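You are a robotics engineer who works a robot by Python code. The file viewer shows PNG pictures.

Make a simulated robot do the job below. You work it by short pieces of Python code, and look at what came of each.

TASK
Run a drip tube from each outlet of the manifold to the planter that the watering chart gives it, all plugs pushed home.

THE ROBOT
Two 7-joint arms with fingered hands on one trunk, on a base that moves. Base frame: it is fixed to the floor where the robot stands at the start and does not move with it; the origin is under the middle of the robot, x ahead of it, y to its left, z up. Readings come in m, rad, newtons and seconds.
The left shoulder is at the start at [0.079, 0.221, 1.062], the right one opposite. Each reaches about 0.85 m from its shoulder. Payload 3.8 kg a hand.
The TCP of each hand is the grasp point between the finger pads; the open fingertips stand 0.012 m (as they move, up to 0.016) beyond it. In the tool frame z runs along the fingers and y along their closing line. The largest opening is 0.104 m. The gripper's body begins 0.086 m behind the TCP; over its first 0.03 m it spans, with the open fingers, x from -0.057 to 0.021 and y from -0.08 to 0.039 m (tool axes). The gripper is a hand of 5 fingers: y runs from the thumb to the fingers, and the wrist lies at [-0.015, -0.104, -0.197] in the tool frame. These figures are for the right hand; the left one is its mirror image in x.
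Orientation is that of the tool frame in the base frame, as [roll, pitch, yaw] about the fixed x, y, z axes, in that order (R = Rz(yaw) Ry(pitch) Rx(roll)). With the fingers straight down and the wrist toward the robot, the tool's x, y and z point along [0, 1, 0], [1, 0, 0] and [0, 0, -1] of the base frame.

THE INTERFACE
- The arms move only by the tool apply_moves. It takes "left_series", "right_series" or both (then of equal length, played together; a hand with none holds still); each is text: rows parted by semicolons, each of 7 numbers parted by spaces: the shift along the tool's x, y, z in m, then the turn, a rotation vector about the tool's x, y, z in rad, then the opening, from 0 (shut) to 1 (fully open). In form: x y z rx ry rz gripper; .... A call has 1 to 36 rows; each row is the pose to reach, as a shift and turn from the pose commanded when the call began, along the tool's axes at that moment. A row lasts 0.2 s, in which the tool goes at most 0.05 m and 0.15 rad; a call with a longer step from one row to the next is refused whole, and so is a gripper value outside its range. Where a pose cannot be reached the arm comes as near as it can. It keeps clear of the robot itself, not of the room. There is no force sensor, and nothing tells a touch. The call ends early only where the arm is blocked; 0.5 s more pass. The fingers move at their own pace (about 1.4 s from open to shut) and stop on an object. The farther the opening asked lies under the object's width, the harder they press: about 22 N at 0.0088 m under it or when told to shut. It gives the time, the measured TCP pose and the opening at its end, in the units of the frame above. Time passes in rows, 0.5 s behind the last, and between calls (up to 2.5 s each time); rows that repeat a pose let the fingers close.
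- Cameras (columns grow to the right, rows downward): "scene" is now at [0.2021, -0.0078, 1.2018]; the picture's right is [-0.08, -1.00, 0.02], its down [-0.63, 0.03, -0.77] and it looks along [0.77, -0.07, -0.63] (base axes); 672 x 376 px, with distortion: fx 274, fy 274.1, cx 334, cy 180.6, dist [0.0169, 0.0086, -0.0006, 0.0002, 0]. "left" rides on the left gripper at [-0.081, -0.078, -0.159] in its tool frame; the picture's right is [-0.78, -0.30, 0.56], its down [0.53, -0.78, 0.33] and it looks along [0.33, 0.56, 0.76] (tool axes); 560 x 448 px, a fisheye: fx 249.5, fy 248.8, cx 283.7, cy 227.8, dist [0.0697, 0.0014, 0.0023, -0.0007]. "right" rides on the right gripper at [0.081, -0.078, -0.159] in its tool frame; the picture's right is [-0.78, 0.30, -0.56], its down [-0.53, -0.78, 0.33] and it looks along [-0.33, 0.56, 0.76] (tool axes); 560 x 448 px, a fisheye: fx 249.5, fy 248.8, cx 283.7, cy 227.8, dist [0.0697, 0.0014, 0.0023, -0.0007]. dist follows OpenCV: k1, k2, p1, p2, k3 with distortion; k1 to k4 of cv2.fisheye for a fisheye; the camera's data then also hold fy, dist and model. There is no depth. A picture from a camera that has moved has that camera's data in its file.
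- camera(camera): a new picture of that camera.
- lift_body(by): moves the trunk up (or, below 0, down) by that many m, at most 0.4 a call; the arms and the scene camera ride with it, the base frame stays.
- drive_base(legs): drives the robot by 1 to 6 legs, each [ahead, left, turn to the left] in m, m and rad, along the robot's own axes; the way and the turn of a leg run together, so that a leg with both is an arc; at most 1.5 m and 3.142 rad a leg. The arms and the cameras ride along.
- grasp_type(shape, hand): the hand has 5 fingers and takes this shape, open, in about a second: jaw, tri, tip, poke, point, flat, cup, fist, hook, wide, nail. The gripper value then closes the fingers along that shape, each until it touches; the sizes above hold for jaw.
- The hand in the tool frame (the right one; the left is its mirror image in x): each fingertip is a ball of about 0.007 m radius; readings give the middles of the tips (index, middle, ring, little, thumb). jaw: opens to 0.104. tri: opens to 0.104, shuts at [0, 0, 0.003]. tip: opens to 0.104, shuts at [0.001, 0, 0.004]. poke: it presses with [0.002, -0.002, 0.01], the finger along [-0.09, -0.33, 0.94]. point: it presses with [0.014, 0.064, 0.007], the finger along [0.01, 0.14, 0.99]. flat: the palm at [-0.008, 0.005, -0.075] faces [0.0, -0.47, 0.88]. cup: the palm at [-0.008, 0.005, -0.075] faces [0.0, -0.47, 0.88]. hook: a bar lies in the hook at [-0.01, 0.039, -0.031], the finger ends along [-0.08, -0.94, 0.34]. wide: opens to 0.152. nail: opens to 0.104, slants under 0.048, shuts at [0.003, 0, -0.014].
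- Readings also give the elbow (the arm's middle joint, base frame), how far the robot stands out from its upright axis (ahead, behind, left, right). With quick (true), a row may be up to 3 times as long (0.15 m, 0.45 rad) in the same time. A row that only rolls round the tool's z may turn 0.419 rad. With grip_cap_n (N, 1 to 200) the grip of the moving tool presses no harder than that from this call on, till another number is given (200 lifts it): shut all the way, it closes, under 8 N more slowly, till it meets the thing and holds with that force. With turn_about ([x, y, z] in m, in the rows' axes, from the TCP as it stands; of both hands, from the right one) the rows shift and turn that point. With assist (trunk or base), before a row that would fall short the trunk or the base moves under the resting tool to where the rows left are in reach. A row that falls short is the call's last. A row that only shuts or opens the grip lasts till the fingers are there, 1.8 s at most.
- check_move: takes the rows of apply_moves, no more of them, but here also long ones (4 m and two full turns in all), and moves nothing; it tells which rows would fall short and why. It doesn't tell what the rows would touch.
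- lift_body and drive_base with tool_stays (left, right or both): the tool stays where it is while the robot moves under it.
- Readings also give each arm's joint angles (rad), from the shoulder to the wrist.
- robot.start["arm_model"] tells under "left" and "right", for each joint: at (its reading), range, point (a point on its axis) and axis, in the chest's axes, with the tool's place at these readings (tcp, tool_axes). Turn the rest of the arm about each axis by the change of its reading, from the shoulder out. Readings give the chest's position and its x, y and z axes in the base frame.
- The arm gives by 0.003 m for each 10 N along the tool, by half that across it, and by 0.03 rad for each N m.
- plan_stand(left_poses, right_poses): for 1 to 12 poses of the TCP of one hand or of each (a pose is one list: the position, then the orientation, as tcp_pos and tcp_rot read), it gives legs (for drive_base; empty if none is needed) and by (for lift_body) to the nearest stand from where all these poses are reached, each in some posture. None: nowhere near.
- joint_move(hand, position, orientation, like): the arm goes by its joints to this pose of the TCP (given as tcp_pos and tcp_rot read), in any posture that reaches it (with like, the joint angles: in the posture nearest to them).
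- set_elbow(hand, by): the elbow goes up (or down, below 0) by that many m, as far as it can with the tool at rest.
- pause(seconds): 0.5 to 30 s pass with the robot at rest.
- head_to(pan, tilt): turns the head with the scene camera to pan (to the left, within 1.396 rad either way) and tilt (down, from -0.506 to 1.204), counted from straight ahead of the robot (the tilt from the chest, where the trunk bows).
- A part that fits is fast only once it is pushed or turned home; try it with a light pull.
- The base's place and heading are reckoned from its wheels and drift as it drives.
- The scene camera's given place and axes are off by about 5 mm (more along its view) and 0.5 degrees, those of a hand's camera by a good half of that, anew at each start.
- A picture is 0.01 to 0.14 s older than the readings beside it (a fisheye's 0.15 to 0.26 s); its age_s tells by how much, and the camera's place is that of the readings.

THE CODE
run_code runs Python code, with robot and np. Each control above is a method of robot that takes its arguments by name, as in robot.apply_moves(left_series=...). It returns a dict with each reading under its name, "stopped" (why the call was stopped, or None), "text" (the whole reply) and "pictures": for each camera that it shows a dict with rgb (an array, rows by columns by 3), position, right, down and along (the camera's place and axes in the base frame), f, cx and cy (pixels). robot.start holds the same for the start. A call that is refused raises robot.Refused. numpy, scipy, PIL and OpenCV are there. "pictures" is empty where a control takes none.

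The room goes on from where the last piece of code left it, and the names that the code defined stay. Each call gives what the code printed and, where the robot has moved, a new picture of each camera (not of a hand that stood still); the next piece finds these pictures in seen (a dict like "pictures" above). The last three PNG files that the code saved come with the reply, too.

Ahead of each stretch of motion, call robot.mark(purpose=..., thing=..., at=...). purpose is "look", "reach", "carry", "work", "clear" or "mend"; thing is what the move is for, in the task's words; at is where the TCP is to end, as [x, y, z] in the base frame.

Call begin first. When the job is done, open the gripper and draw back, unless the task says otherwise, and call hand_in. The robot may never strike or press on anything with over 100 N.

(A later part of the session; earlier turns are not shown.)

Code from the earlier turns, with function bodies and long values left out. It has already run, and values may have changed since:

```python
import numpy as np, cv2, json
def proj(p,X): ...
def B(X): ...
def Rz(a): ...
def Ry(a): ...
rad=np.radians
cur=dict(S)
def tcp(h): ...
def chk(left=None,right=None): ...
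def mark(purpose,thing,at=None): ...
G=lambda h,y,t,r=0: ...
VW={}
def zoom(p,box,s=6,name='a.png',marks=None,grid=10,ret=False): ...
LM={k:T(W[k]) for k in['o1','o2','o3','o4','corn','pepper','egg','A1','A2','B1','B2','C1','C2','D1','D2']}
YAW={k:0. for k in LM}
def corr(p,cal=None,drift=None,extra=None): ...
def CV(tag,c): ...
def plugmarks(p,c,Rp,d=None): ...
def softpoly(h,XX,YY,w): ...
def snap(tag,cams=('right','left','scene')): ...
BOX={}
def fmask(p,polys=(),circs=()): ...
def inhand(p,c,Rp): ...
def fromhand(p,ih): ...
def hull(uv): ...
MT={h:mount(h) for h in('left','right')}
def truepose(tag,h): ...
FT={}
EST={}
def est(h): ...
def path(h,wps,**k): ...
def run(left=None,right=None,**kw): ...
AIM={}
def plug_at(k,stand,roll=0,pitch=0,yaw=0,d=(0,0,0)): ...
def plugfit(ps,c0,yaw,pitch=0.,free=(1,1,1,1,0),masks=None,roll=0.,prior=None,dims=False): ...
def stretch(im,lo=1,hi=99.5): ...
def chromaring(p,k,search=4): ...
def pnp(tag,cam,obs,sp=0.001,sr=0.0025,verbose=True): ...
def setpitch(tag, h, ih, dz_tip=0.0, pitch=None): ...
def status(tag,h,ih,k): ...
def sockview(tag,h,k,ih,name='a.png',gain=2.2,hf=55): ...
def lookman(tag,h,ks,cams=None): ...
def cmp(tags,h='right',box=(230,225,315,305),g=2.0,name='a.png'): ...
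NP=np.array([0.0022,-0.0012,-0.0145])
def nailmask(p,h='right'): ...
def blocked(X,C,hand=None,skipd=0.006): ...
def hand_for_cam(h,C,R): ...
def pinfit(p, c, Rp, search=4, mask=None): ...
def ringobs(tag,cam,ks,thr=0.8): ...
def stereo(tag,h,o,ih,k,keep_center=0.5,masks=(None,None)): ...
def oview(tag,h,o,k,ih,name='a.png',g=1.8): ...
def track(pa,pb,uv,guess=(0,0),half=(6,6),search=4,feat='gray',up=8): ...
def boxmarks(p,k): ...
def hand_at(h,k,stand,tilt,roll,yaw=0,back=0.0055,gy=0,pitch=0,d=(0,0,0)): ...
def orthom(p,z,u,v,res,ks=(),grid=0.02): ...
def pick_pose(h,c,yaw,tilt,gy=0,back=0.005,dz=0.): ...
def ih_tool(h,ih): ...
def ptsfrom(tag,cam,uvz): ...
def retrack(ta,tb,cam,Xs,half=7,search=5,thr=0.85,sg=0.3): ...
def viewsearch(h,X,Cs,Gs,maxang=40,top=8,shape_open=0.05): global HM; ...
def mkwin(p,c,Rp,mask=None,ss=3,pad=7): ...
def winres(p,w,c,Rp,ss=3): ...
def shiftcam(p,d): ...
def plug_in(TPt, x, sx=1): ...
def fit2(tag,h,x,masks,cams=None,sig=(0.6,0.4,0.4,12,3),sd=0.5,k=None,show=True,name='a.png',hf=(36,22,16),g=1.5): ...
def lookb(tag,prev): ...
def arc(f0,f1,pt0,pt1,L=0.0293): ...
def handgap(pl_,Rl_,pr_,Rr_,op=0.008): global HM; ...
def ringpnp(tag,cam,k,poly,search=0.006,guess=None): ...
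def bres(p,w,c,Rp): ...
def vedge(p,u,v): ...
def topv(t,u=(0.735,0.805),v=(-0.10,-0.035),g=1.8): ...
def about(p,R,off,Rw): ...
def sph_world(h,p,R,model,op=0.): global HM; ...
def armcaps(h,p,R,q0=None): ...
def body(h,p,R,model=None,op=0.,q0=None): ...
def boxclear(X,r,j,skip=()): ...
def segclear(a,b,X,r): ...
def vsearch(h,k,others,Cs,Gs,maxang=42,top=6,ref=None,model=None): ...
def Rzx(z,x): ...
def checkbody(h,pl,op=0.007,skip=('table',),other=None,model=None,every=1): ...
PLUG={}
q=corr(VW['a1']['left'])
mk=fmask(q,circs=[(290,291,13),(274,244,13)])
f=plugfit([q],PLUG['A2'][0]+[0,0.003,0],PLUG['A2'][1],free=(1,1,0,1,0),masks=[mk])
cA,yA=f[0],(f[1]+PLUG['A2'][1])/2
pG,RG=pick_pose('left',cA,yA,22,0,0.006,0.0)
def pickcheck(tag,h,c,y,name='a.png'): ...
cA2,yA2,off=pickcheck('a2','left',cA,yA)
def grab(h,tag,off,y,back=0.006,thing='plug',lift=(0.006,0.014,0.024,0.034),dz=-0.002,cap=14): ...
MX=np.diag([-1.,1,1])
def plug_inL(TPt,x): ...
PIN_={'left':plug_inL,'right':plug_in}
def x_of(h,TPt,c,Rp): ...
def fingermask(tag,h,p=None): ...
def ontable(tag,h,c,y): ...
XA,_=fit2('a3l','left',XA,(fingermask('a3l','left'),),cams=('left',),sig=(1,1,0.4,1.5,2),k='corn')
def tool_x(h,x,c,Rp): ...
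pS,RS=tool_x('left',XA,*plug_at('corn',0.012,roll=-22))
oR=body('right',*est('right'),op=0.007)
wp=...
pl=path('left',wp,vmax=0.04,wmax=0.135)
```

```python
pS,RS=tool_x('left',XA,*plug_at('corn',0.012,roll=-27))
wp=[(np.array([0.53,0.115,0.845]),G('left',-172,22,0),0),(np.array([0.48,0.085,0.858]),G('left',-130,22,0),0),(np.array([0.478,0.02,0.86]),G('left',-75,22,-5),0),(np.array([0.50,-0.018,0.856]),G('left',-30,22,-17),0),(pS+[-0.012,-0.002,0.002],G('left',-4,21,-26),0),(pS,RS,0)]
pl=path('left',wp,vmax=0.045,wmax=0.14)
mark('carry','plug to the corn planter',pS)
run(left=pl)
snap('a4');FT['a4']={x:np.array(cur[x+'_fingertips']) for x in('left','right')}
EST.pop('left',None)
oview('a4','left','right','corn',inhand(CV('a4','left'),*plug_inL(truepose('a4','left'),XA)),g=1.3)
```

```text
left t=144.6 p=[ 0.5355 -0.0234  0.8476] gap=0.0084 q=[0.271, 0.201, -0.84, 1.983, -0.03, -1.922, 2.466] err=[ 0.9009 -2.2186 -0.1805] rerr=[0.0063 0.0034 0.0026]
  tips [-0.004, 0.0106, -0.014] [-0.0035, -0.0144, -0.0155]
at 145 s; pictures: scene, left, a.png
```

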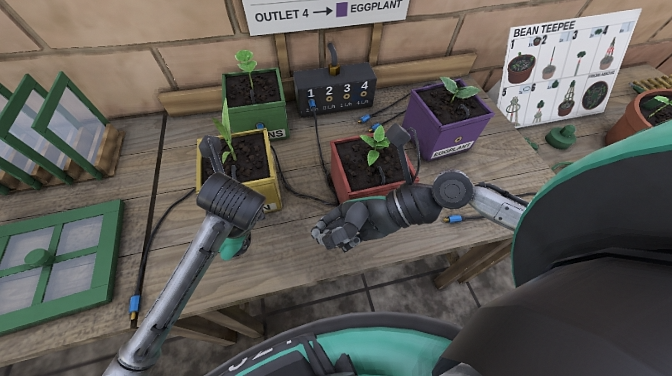

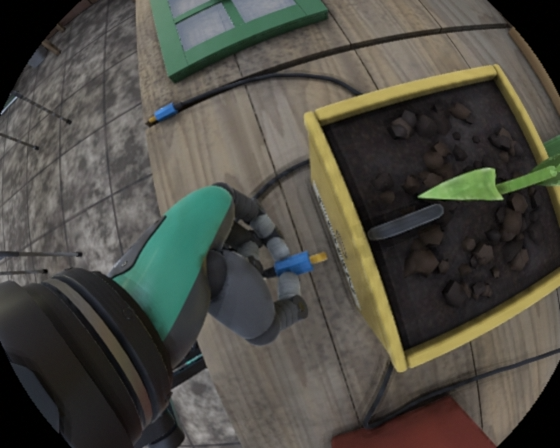

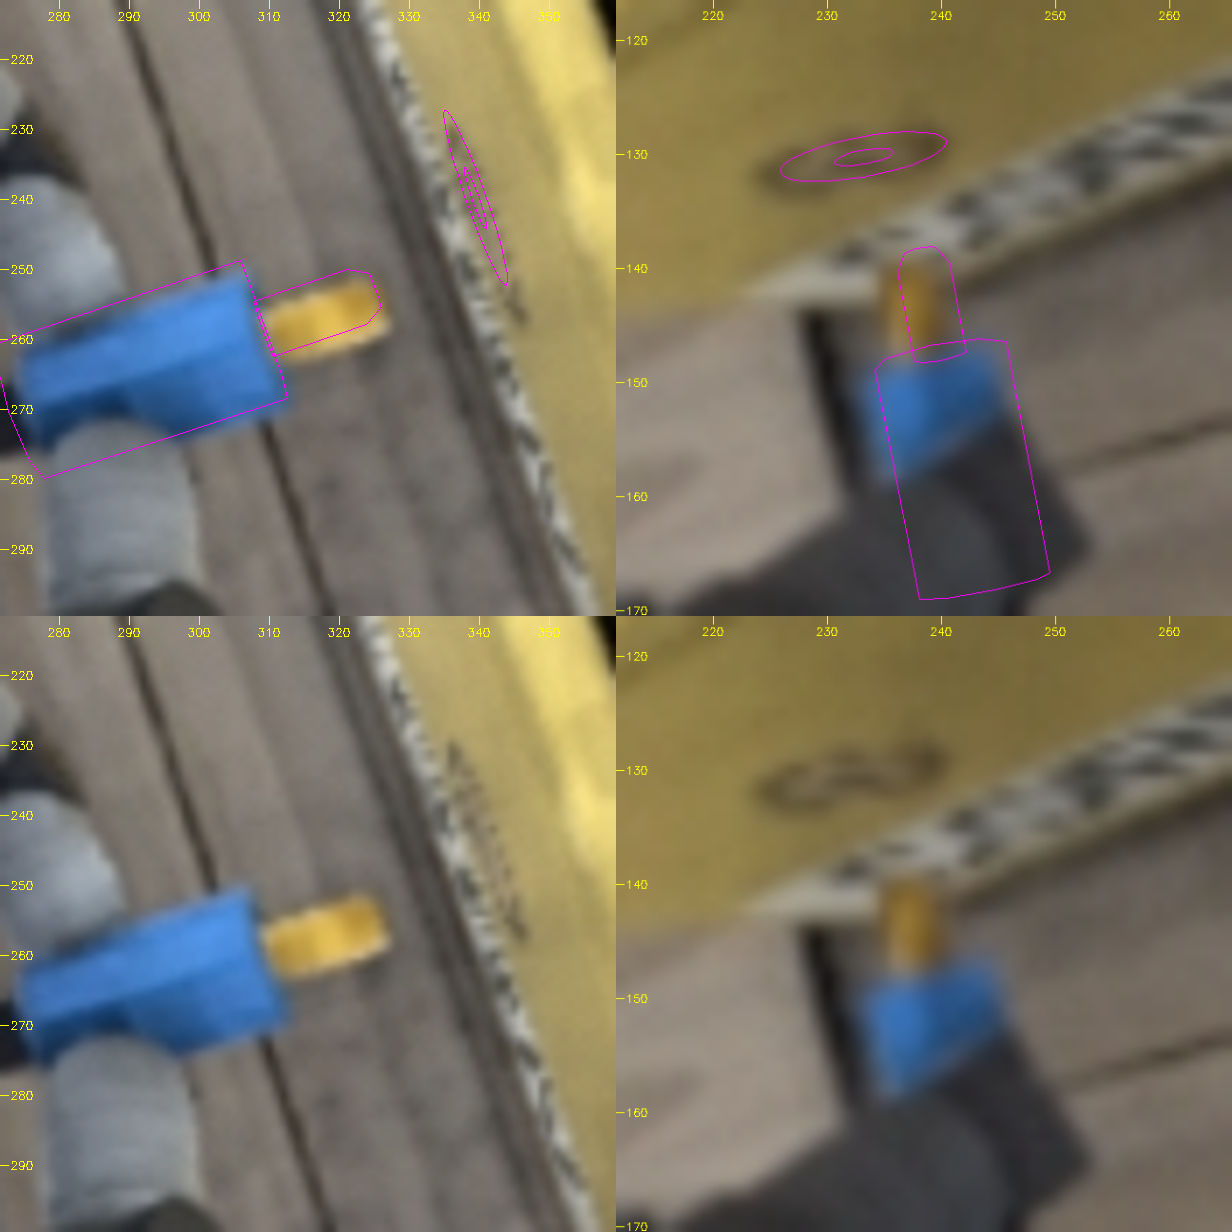

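```python
def ringfit2(p,k,guess=(0,0),search=4,mask=None,rs=(0.0033,0.0094,0.0112)):
    t=np.linspace(0,2*np.pi,40);circ=lambda r:hull(proj(p,B(LM[k]+r*np.c_[np.zeros(40),np.cos(t),np.sin(t)]@Rz(YAW[k]).T)));hs=[circ(r)+guess for r in rs];u0=proj(p,B(LM[k]))+guess
    x0,y0=np.floor(hs[2].min(0)).astype(int)-search-4;x1,y1=np.ceil(hs[2].max(0)).astype(int)+search+5;ss=4
    XX,YY=np.meshgrid(x0+(np.arange((x1-x0)*ss)+.5)/ss-.5,y0+(np.arange((y1-y0)*ss)+.5)/ss-.5);y=p['rgb'][y0:y1,x0:x1].astype(float)
    P=[softpoly(h_,XX,YY,1/ss) for h_ in hs];Ms=[cv2.GaussianBlur(a,(0,0),(0.4 if p['cam']=='scene' else 0.75)*ss) for a in(P[0],P[1]-P[0],P[2]-P[1])];N0=softpoly(hs[2],XX,YY,3.5)
    gx,gy=XX[1::ss,1::ss]-u0[0],YY[1::ss,1::ss]-u0[1];mk=np.ones(y.shape[:2],bool) if mask is None else mask[y0:y1,x0:x1]
    sh=lambda a,d:cv2.resize(cv2.warpAffine(a,np.array([[1,0,d[0]*ss],[0,1,d[1]*ss]],float),a.shape[::-1]),y.shape[1::-1],interpolation=cv2.INTER_AREA)
    def sc_(d,m=None):
        m=((sh(N0,d)>0.02) if m is None else m)&mk
        if m.sum()<15: return -1
        Bs=np.c_[np.ones(m.sum()),gx[m],gy[m]];M=np.c_[np.array([sh(a,d)[m] for a in Ms]).T,Bs];co=np.linalg.lstsq(M,y[m],rcond=None)[0];c2=np.linalg.lstsq(Bs,y[m],rcond=None)[0]
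        return 1-((y[m]-M@co)**2).sum()/((y[m]-Bs@c2)**2).sum()-(co[1,0]<co[2,0])
    best=max((sc_((i,j)),i,j) for i in range(-search,search+1) for j in range(-search,search+1));m=sh(N0,best[1:])>0.02
    for s_ in(0.5,0.25,0.12,0.06): best=max((sc_((best[1]+i*s_,best[2]+j*s_),m),best[1]+i*s_,best[2]+j*s_) for i in(-1,0,1) for j in(-1,0,1))
    return u0+best[1:],best[0]
q=corr(VW['a4']['left']);p=corr(VW['a4']['right'])
fl=ringfit2(q,'corn',guess=np.array([341.2,243.5])-proj(q,B(LM['corn'])),search=1,mask=fmask(q,polys=[[(326,215),(338,245),(345,266),(330,270),(318,220)]]));fr=ringfit2(p,'corn',guess=np.array([232.2,130.9])-proj(p,B(LM['corn'])),search=1);print(fl,fr)
pnp('a4','left',[('corn',fl[0],0.15)]);pnp('a4','right',[('corn',fr[0],0.15)])
mR=fmask(p,polys=[[(233,160),(240,156),(246,152.5),(258,150),(258,180),(228,180)],[(220,120),(250,120),(250,128),(236,137),(220,137)]])
q=CV('a4','left');mL=fingermask('a4','left')&fmask(q,polys=[[(325,215),(345,275),(370,275),(360,215)]])
XA,(c,Rp)=fit2('a4','left',XA,(mL,mR),k='corn',sig=(0.7,0.7,0.5,6,3),sd=0.4,g=1.3)
```

```text
(array([341.14, 244.31]), np.float64(0.5803147340826857)) (array([232.2 , 130.71]), np.float64(0.7956847959037588))
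a4 left ex [-0.569   3.0049  0.1541  1.9965  1.1045 -0.7195] res [[-0.0, -0.0]]
a4 right ex [ 0.2167 -0.5272 -0.7555 -1.0395 -0.3027 -0.7667] res [[0.0, -0.0]]
a4 x [  7.9  -0.   -0.1 -21.   -5.3] d [-0.2 -0.2 -0.3] tip [-12.8  -3.8  -1.7] ypr [ -1.1  -0.1 -26.7] cost 56
at 145 s; pictures: a.png
```

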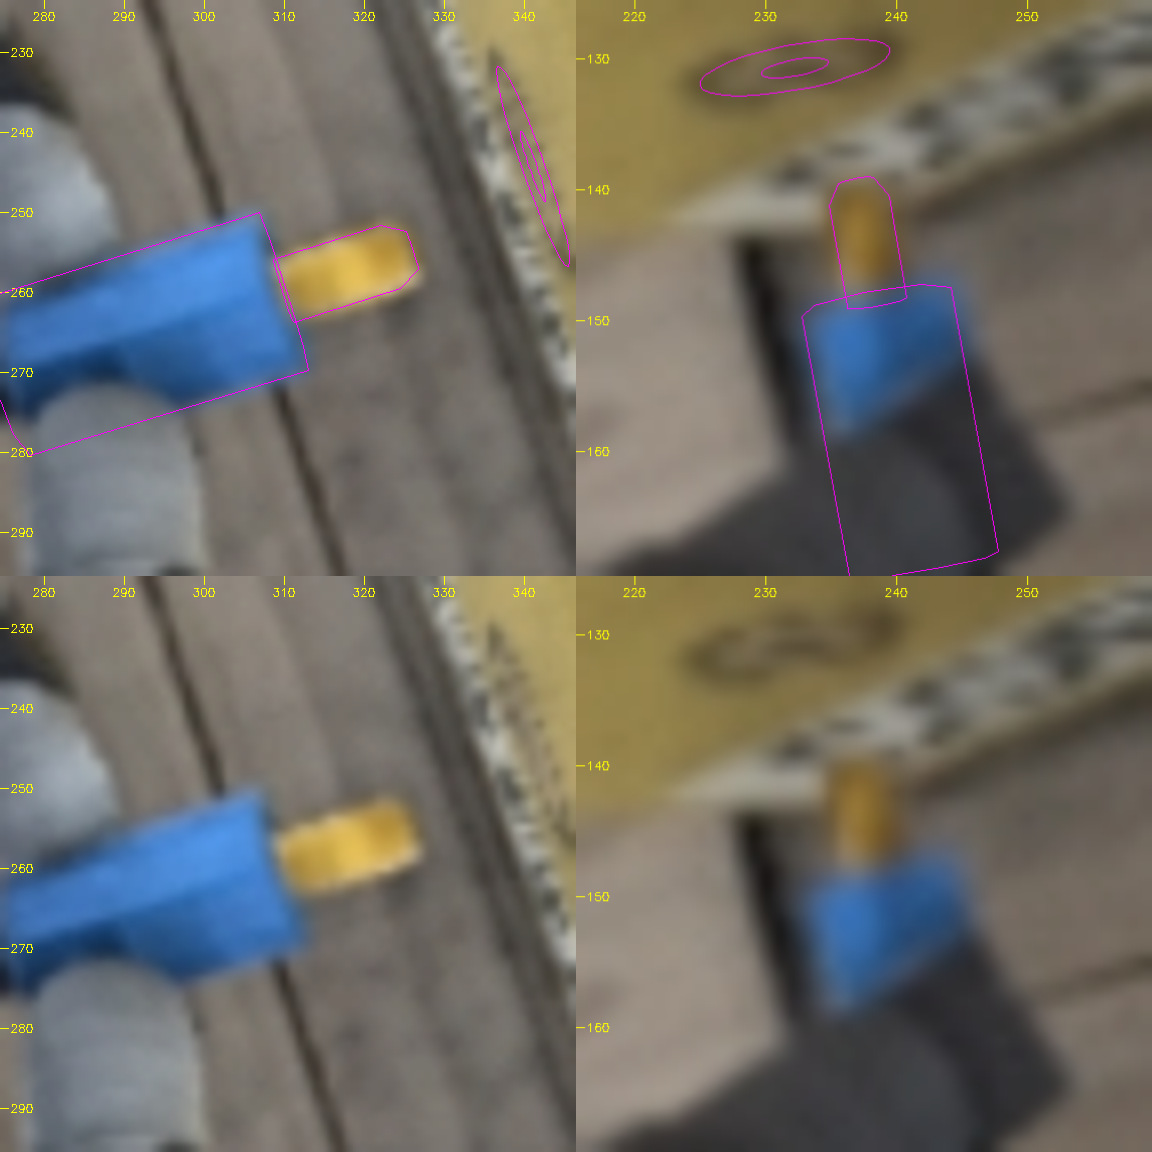

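```python
def goto_tip(h,tag,x,k,stand,dorient=None,n=3,c_Rp=None,extra=(0,0,0)):
    p,R=truepose(tag,h);EST[h]=(p,R);c,Rp=c_Rp or PIN_[h]((p,R),x);tip=c+0.025*Rp[:,0];tgt=LM[k]-Rz(YAW[k])[:,0]*stand+np.array(extra)
    Rw=np.eye(3) if dorient is None else Rz(rad(dorient[0]))@Rz(YAW[k])@Ry(rad(dorient[1]))@Rz(-YAW[k])
    p2=tgt+Rw@(p-tip);d=p2-p;ax=Rz(YAW[k])[:,0];mid=p+d-ax*(d@ax)*0.4
    return path(h,[(mid,Rw@R,0),(p2,Rw@R,0)],n=n,smooth=0.003)
pl=goto_tip('left','a4',XA,'corn',0.002,dorient=(1,0),c_Rp=(c,Rp),extra=(0,0.0002,0))
mark('carry','plug to the corn planter',pl[-1][0])
run(left=pl)
snap('a5',('left','right'));FT['a5']={x:np.array(cur[x+'_fingertips']) for x in('left','right')}
XLc=ptsfrom('a4','left',[((409,357),0.924),((321,123),0.924),((494,77),0.924),((372,235),0.93)])
pnp('a5','left',retrack('a4','a5','left',XLc,search=6),sp=0.002,sr=0.005);print((truepose('a5','left')[0]-AIM['left'][0])*1000)
XRc=ptsfrom('a4','right',[((232,131),0.862),((224,104),0.924),((166,145),0.924),((285,121),0.815)])
pnp('a5','right',retrack('a4','a5','right',XRc[1:],half=5))
oview('a5','left','right','corn',inhand(CV('a5','left'),*plug_inL(truepose('a5','left'),XA)),g=1.3)
c,Rp=plug_inL(truepose('a5','left'),XA);print((c+0.025*Rp[:,0]-LM['corn'])*1000)
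```

```text
left t=146.1 p=[ 0.5456 -0.0186  0.8489] gap=0.0085 q=[0.29, 0.185, -0.822, 1.953, -0.028, -1.923, 2.464] err=[0.8341 1.2379 0.1353] rerr=[-0.0018  0.0017  0.0024]
  tips [-0.004, 0.0106, -0.014] [-0.0041, -0.0142, -0.0154]
a5 left ex [-0.3215  1.9075 -1.3635  1.6417  2.7198  3.3183] res [[0.3, -0.2], [0.3, -0.3], [-0.1, -0.0], [-0.6, 0.6]]
[-0.6857 -0.0704 -0.0506]
a5 right ex [ 0.3273 -0.4052 -0.8508 -0.739  -0.019  -0.9189] res [[0.1, -0.1], [0.1, -0.0], [-0.0, 0.0]]
[-2.4944  0.4877  0.245 ]
at 146 s; pictures: scene, left, a.png
```

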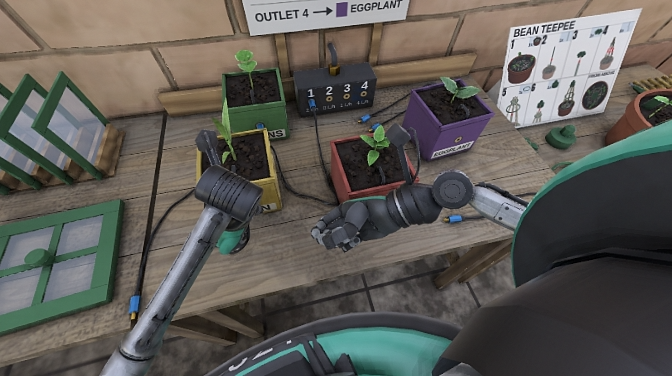

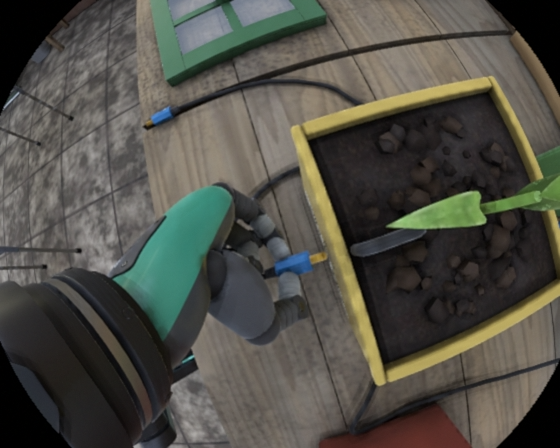

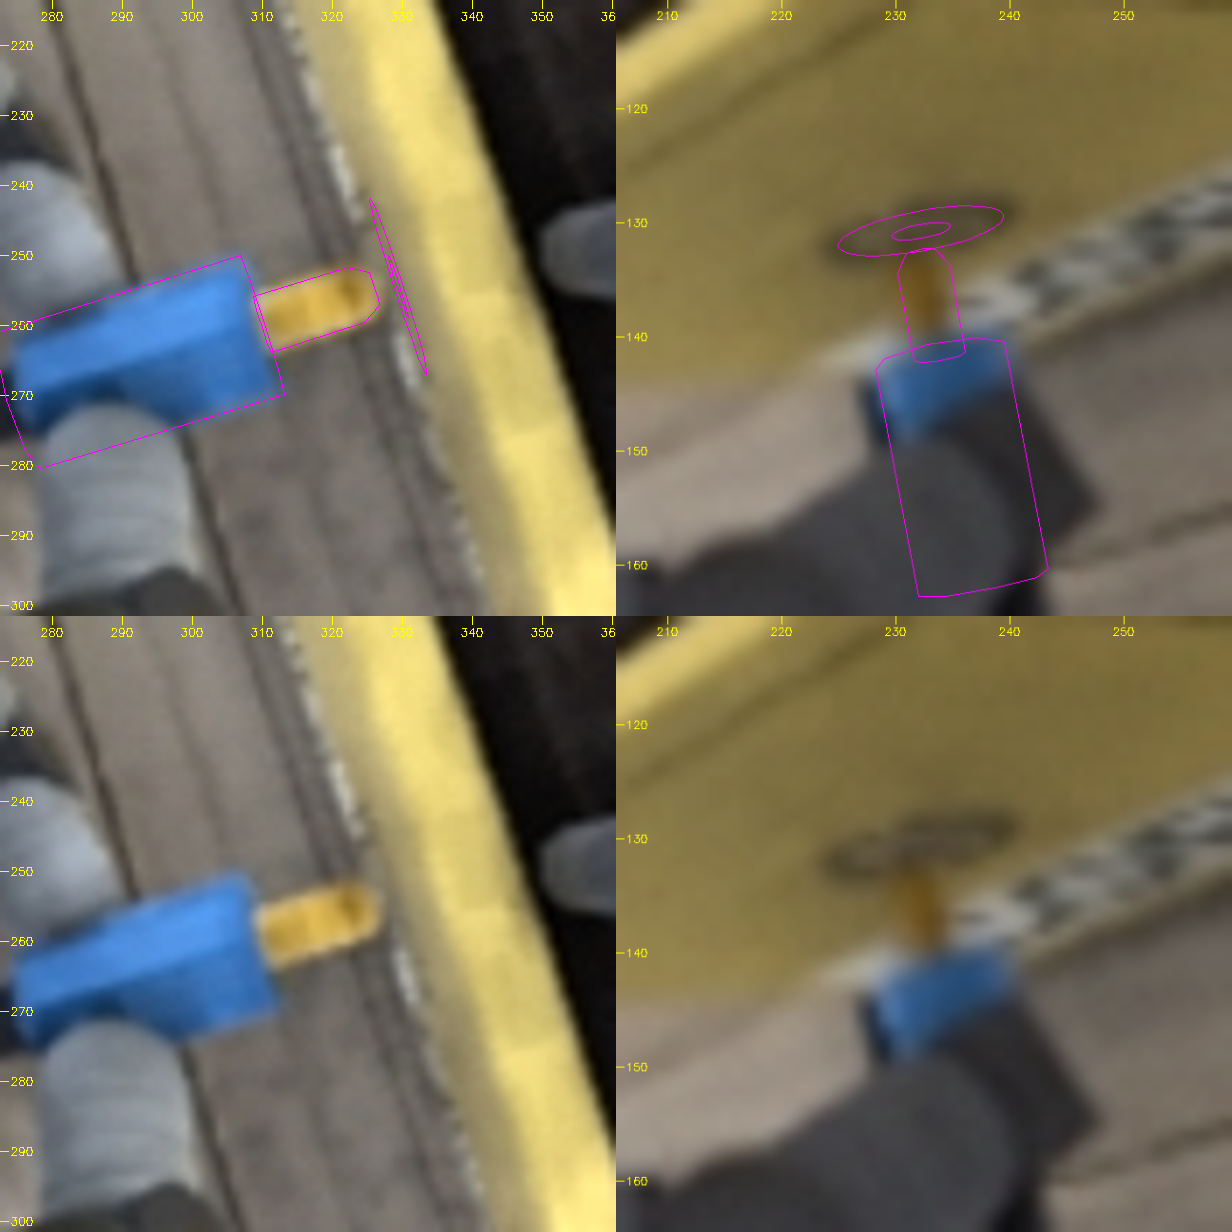

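```python
p,R=AIM['left'];EST['left']=AIM['left']
pl=[(p+[d,-0.0003,-0.0005],R,0) for d in(0.002,0.005,0.008,0.010)]
mark('work','plug into the corn socket',pl[-1][0])
run(left=pl)
def lookc(tag,prev):
    snap(tag,('left','right'));FT[tag]={x:np.array(cur[x+'_fingertips']) for x in('left','right')}
    pnp(tag,'left',retrack(prev,tag,'left',XLc,search=9,thr=0.75),sp=0.002,sr=0.005,verbose=False);tp=truepose(tag,'left');print('true-aim',(tp[0]-AIM['left'][0])*1000)
    pnp(tag,'right',retrack('a4',tag,'right',XRc[1:],half=5,search=6),verbose=False)
    print('corn, pepper in right cam',[np.round(track(VW['a4']['right'],VW[tag]['right'],uv,half=(6,6),search=7)[0],1).tolist() for uv in((224,104),(285,121),(383,140),(150,190))])
    c,Rp=plug_inL(tp,XA);print('tip if unslipped',(c+0.025*Rp[:,0]-LM['corn'])*1000)
    oview(tag,'left','right','corn',inhand(CV(tag,'left'),c,Rp),g=1.3)
lookc('a6','a5')
```

```text
left t=147.4 p=[ 0.555  -0.0185  0.8476] gap=0.0091 q=[0.307, 0.169, -0.813, 1.92, -0.023, -1.915, 2.454] err=[ 0.2279  1.6202 -0.6647] rerr=[-0.0018  0.0017  0.0024]
  tips [-0.0035, 0.01, -0.0139] [-0.0032, -0.0133, -0.0146]
true-aim [-2.7436 -0.595  -0.4233]
corn, pepper in right cam [[0.0, -0.5], [0.9, -0.5], [-0.5, -0.6], [6.0, 3.0]]
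tip if unslipped [ 5.4432 -0.3541 -0.6108]
at 147 s; pictures: scene, left, a.png
```

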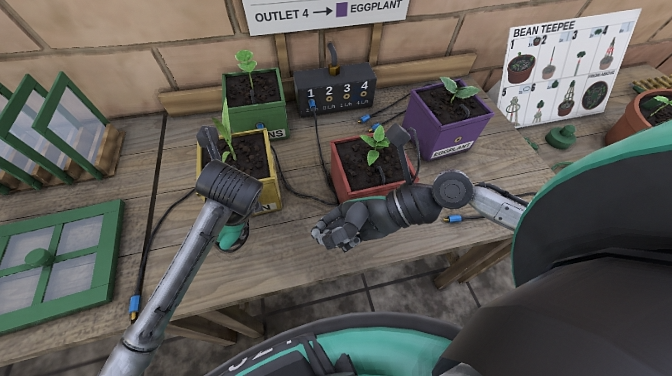

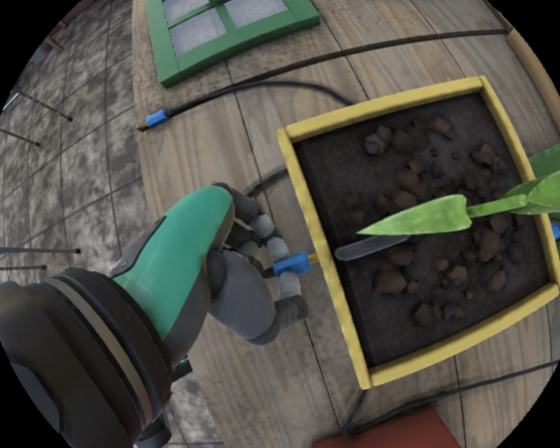

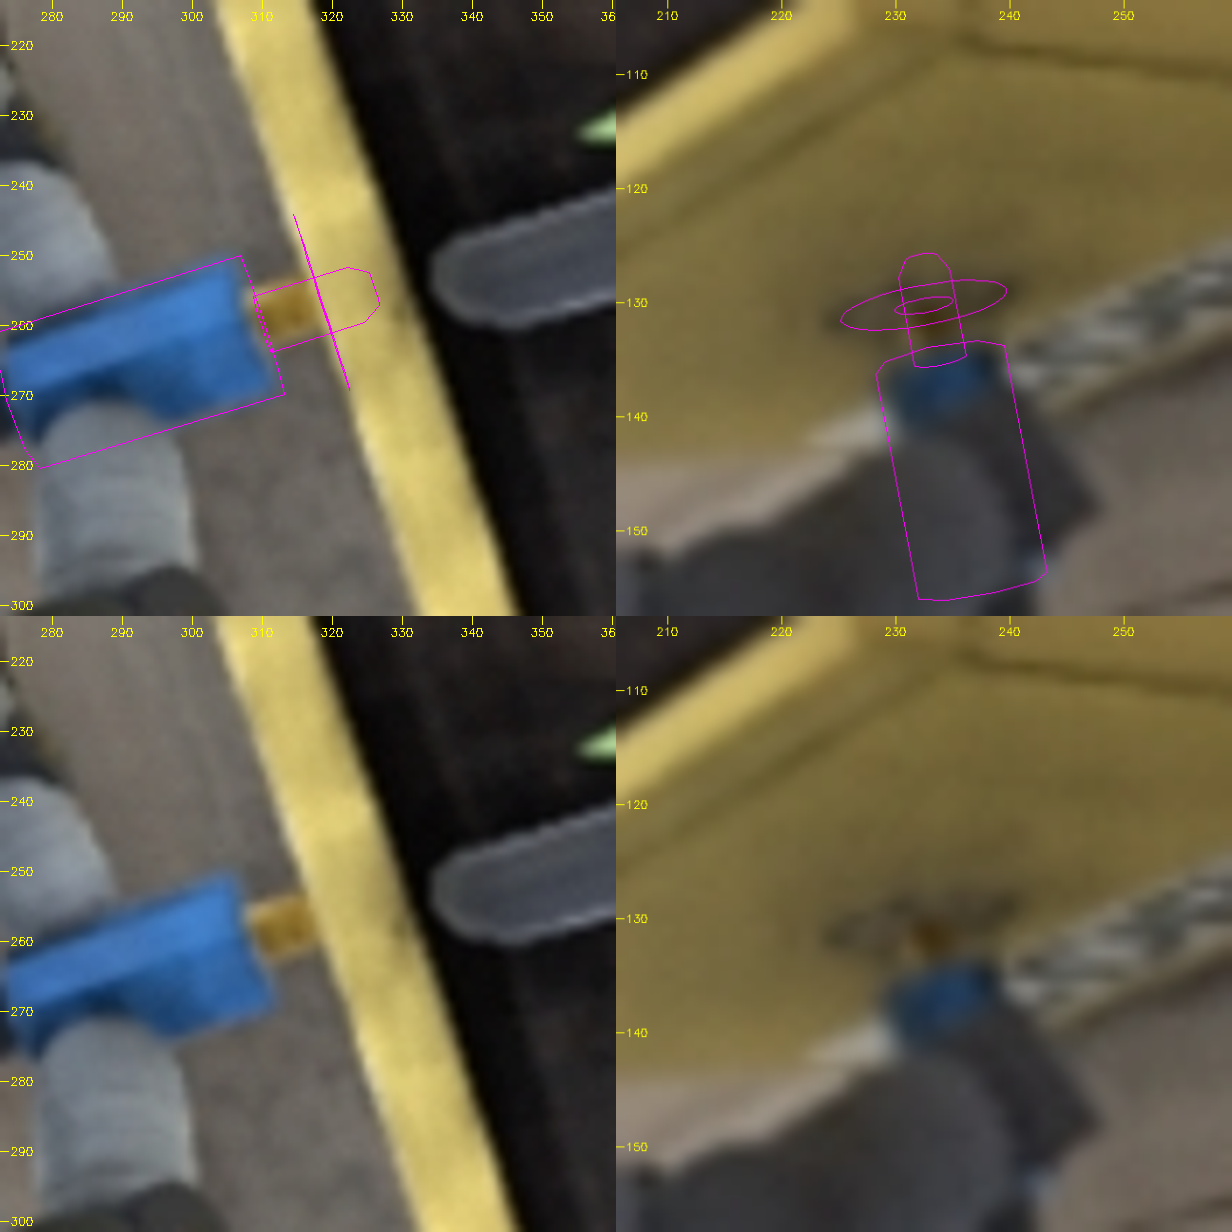

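```python
p,R=AIM['left'];EST['left']=AIM['left']
pl=[(p+[d,0.0002,0.0003],R,0) for d in(0.0015,0.004,0.0065,0.0085)]
mark('work','plug into the corn socket',pl[-1][0])
run(left=pl,grip_cap_n=28)
lookc('a7','a6')
```

```text
left t=148.6 p=[ 0.5616 -0.0192  0.8485] gap=0.0080 q=[0.323, 0.162, -0.805, 1.895, -0.017, -1.908, 2.443] err=[-1.6809  0.7306 -0.0647] rerr=[-0.0011  0.0029 -0.0013]
  tips [-0.0035, 0.01, -0.0139] [-0.0016, -0.0133, -0.0164]
lost [ 0.586 -0.078  0.924] 0.52
lost [ 0.5848 -0.0147  0.93  ] 0.32
true-aim [-7.1161 -3.21   -2.1383]
corn, pepper in right cam [[-0.5, -4.5], [-0.4, -3.6], [-0.4, -1.1], [4.9, -3.2]]
tip if unslipped [ 9.4603 -2.1911 -2.0085]
at 149 s; pictures: scene, left, a.png
```

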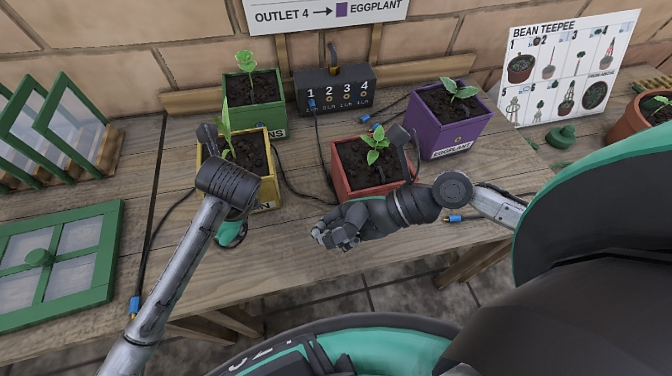

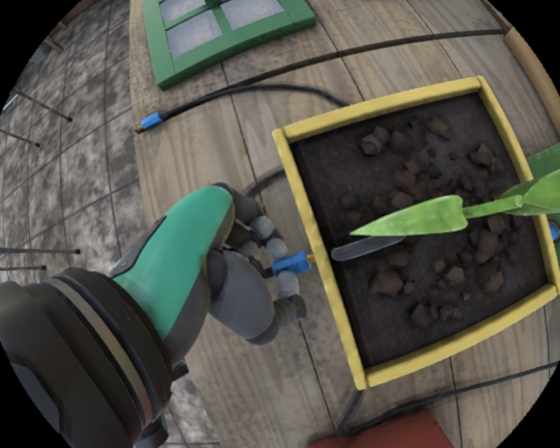

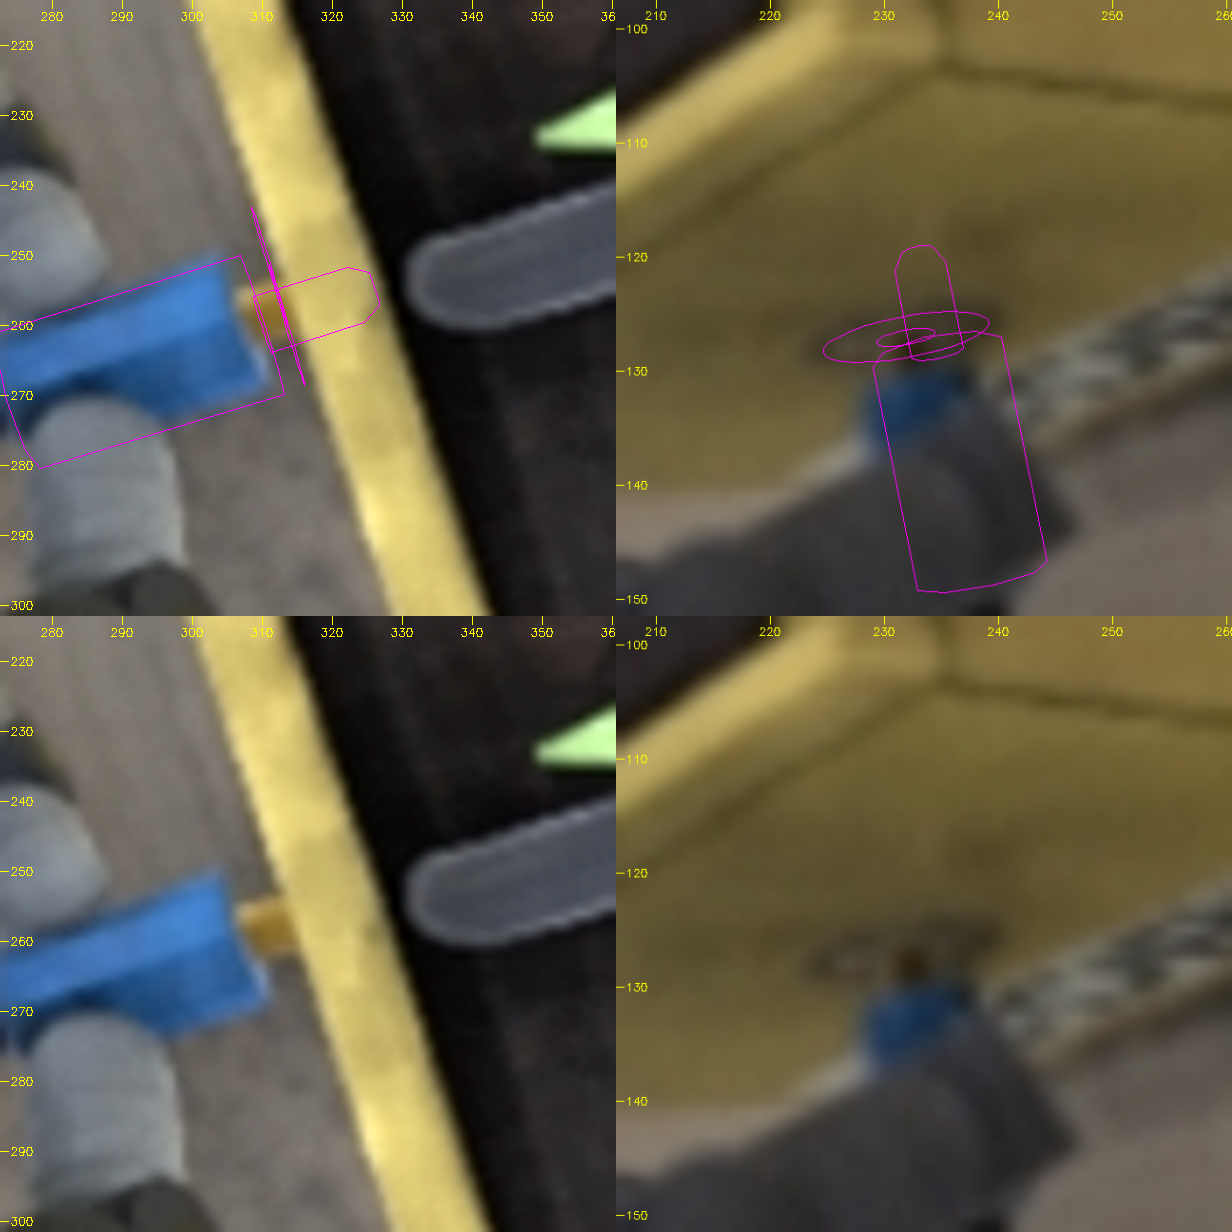

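```python
def shiftplanter(k,d):
    d=np.r_[d,0][:3];LM[k]=LM[k]+d
    for n in(k,k+'rim',k+'plant'): BOX[n]=(BOX[n][0]+d,)+BOX[n][1:]
LM['corn0']=LM['corn'].copy();shiftplanter('corn',[0.0035,0])
BOX['cornplant']=(np.array([0.665,-0.01,0.98]),np.array([0.052,0.022,0.055]),0)
oL=body('left',*tcp('left'));EST.pop('right',None);p,R=est('right')
RP=G('right',115,27,0);pP=np.array([0.685,-0.058,0.916])-RP@NP
plR=path('right',[(np.array([0.48,-0.14,0.985]),G('right',105,68,42),0.1),(np.array([0.60,-0.115,0.985]),G('right',112,42,15),0.0),(pP+[-0.004,-0.006,0.035],RP,0.0),(pP+[0,0,0.012],RP,0)],vmax=0.045,wmax=0.135)
checkbody('right',plR,op=0.0,other=oL);chk(right=plR)
```

```text
1 [ 0.435 -0.132  0.948] [-0.55  0.85  0.    2.4   1.42 -0.91  1.3 ] e0.000 (0.0239, 'pepperrim', 'palm') 0.098
2 [ 0.453 -0.135  0.962] [-0.44  0.89 -0.    2.38  1.45 -0.97  1.29] e0.000 (0.0159, 'pepperrim', 'ring') 0.089
3 [ 0.476 -0.137  0.977] [-0.27  0.93 -0.05  2.35  1.48 -1.04  1.25] e0.000 (0.0161, 'pepperrim', 'little') 0.079
4 [ 0.498 -0.136  0.984] [-0.1   0.94 -0.13  2.3   1.47 -1.09  1.19] e0.000 (0.0038, 'pepperplant', 'palm') 0.073
5 [ 0.52  -0.132  0.985] [ 0.05  0.93 -0.22  2.24  1.42 -1.12  1.13] e0.000 (-0.0063, 'pepperplant', 'palm') 0.07
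6 [ 0.543 -0.127  0.985] [ 0.18  0.9  -0.3   2.18  1.38 -1.16  1.05] e0.000 (0.0039, 'pepperplant', 'palm') 0.071
7 [ 0.565 -0.122  0.985] [ 0.29  0.86 -0.37  2.13  1.32 -1.19  0.96] e0.000 (0.0143, 'pepperplant', 'palm') 0.075
8 [ 0.588 -0.116  0.983] [ 0.39  0.82 -0.43  2.07  1.27 -1.21  0.87] e0.000 (0.0262, 'pepperplant', 'palm') 0.083
9 [ 0.612 -0.105  0.976] [ 0.48  0.76 -0.5   2.    1.18 -1.2   0.78] e0.000 (0.0442, 'pepperplant', 'palm') 0.09
10 [ 0.639 -0.088  0.961] [ 0.54  0.69 -0.58  1.92  1.07 -1.16  0.71] e0.000 (0.0387, 'cornrim', 'index') 0.094
11 [ 0.664 -0.07   0.942] [ 0.59  0.62 -0.64  1.83  0.96 -1.1   0.64] e0.000 (0.0215, 'cornrim', 'index') 0.083
12 [ 0.68  -0.057  0.922] [ 0.61  0.57 -0.69  1.75  0.89 -1.04  0.59] e0.000 (0.0018, 'cornrim', 'index') 0.057
13 [ 0.684 -0.053  0.914] [ 0.61  0.56 -0.7   1.72  0.87 -1.02  0.57] e0.000 (-0.0059, 'cornrim', 'thumb') 0.049
every row is in reach
right fingertips at the last pose, as now bent (base frame): [[0.699, 0.091, 0.925], [0.696, 0.057, 0.95], [0.705, 0.04, 0.95], [0.711, 0.028, 0.95], [0.67, 0.067, 0.926]]
at 149 s; pictures: scene
```

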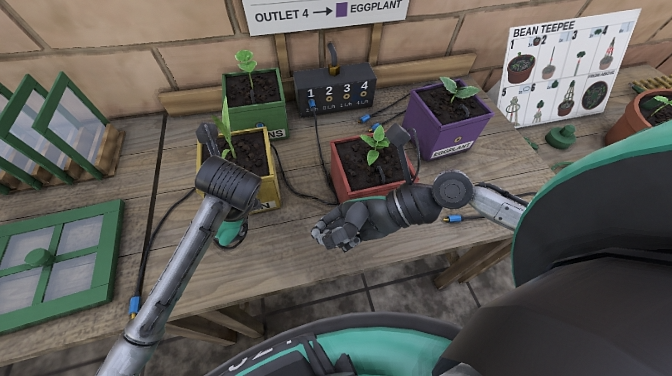

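```python
plR=path('right',[(np.array([0.465,-0.125,0.995]),G('right',105,68,42),0.1),(np.array([0.59,-0.108,1.0]),G('right',112,42,15),0.0),(pP+[-0.004,-0.006,0.04],RP,0.0),(pP+[0,0,0.02],RP,0)],vmax=0.045,wmax=0.135)
print(min(boxclear(*body('right',p,R)[:3],('table',)) for p,R,g in plR[:-1]))
plR+=[(pP+[0,0,z],RP,0) for z in(0.013,0.008,0.004)]
mark('reach','top of the corn planter, to steady it',pP+[0,0,0.004])
run(right=plR,grip_cap_n=25)
snap('a8');FT['a8']={x:np.array(cur[x+'_fingertips']) for x in('left','right')}
pp,R=tcp('right');print(pp+FT['a8']['right']@R.T)
cmp(['a7','a8'],h='left',box=(270,220,350,300),g=1.4)
```

```text
(0.009, 'cornplant', 'index')
right t=152.1 p=[ 0.6876 -0.0482  0.9125] gap=0.0000 q=[0.616, 0.541, -0.707, 1.705, 0.855, -1.011, 0.56] err=[3.4539 5.1265 6.4184] rerr=[-0.0032 -0.0149  0.0039]
  tips [0.0035, 0.0037, -0.0136] [0.0018, -0.0056, -0.0163]
[[ 0.692  -0.0493  0.9263]
 [ 0.6999 -0.0788  0.9615]
 [ 0.7047 -0.0976  0.9599]
 [ 0.7086 -0.1094  0.9586]
 [ 0.6848 -0.0558  0.9278]]
at 152 s; pictures: scene, right, a.png
```

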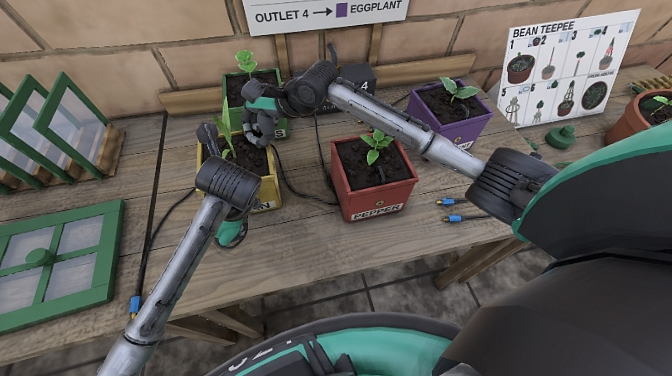

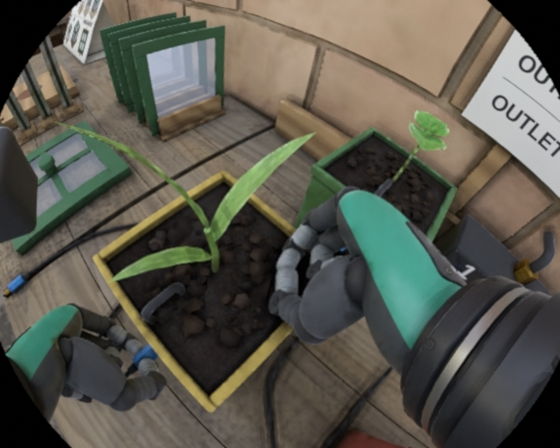

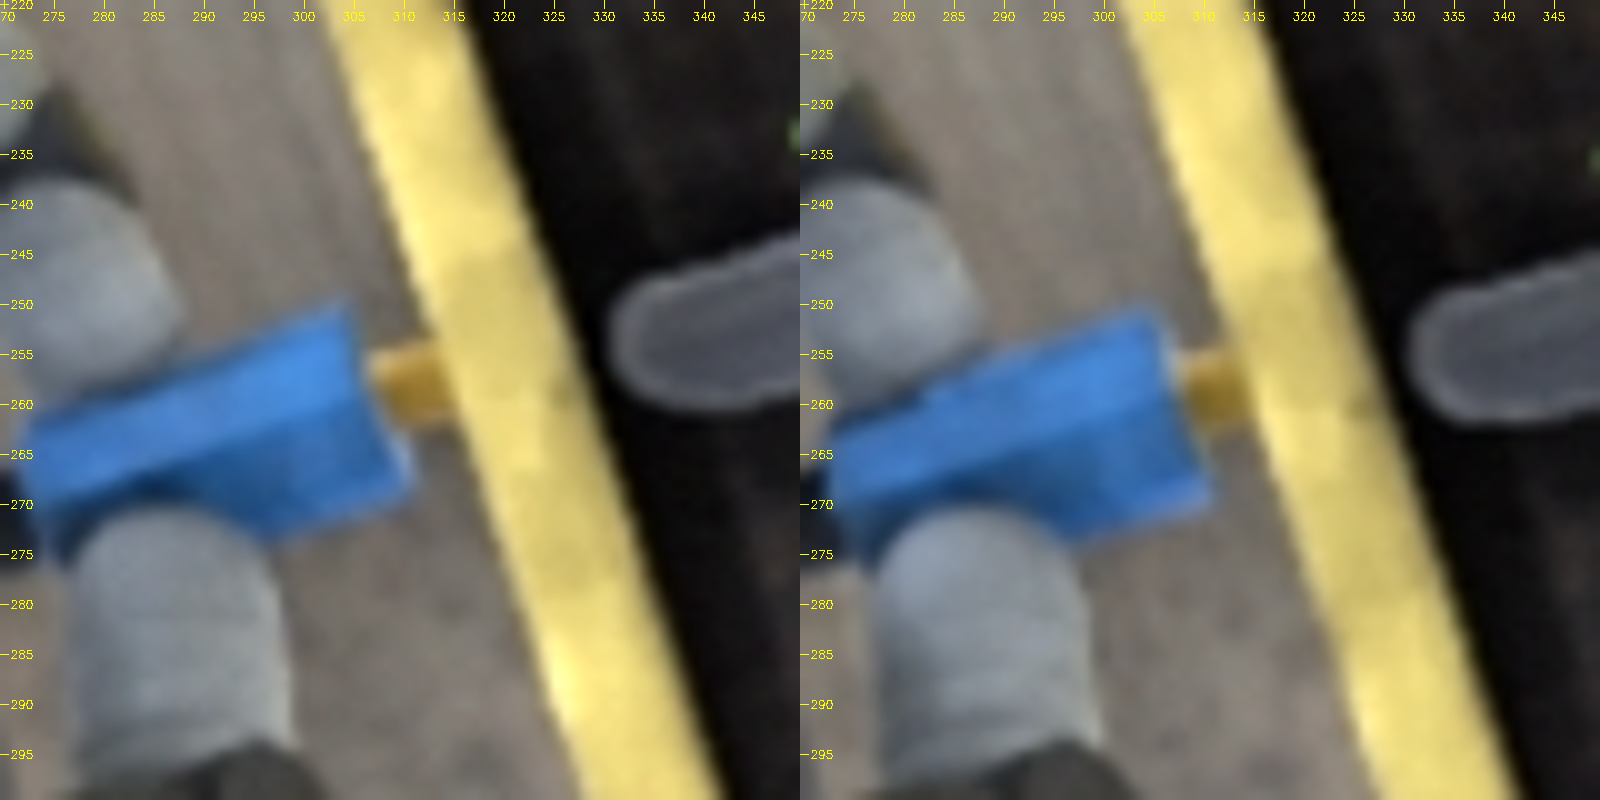

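```python
p,R=AIM['left'];EST['left']=AIM['left'];pr,Rr=AIM['right']
ds=(0.001,0.004,0.007,0.009)
mark('work','plug into the corn socket',p+[0.009,0,0])
run(left=[(p+[d,0,0],R,0) for d in ds],right=[(pr+[0,0,-0.0025],Rr,0)]*4,grip_cap_n=32)
snap('a9');FT['a9']={x:np.array(cur[x+'_fingertips']) for x in('left','right')}
cmp(['a8','a9'],h='left',box=(255,220,335,300),g=1.4)
cmp(['a8','a9'],h='right',box=(110,320,180,390),g=1.5,name='b.png')
print([np.round(track(VW['a8']['right'],VW['a9']['right'],uv,half=(6,6),search=7)[0],1).tolist() for uv in((211,405),(98,258),(222,175),(372,132),(316,168))])
```

```text
left t=153.3 p=[ 0.5674 -0.0205  0.8486] gap=0.0082 q=[0.337, 0.148, -0.799, 1.869, -0.016, -1.901, 2.436] err=[-4.9119 -0.5102  0.0353] rerr=[-0.0007  0.001  -0.0003]
  tips [-0.0035, 0.01, -0.0139] [-0.0029, -0.0125, -0.0163]
right t=153.3 p=[ 0.6875 -0.0483  0.9123] gap=0.0000 q=[0.618, 0.541, -0.709, 1.703, 0.85, -1.009, 0.56] err=[3.3364 5.0477 8.7184] rerr=[-0.0073 -0.0179  0.0034]
  tips [0.0035, 0.0037, -0.0136] [0.0018, -0.0056, -0.0163]
[[-0.2, 0.2], [-0.9, -0.9], [-0.2, -0.4], [0.0, 0.2], [0.0, 0.1]]
at 153 s; pictures: scene, left, a.png, b.png
```

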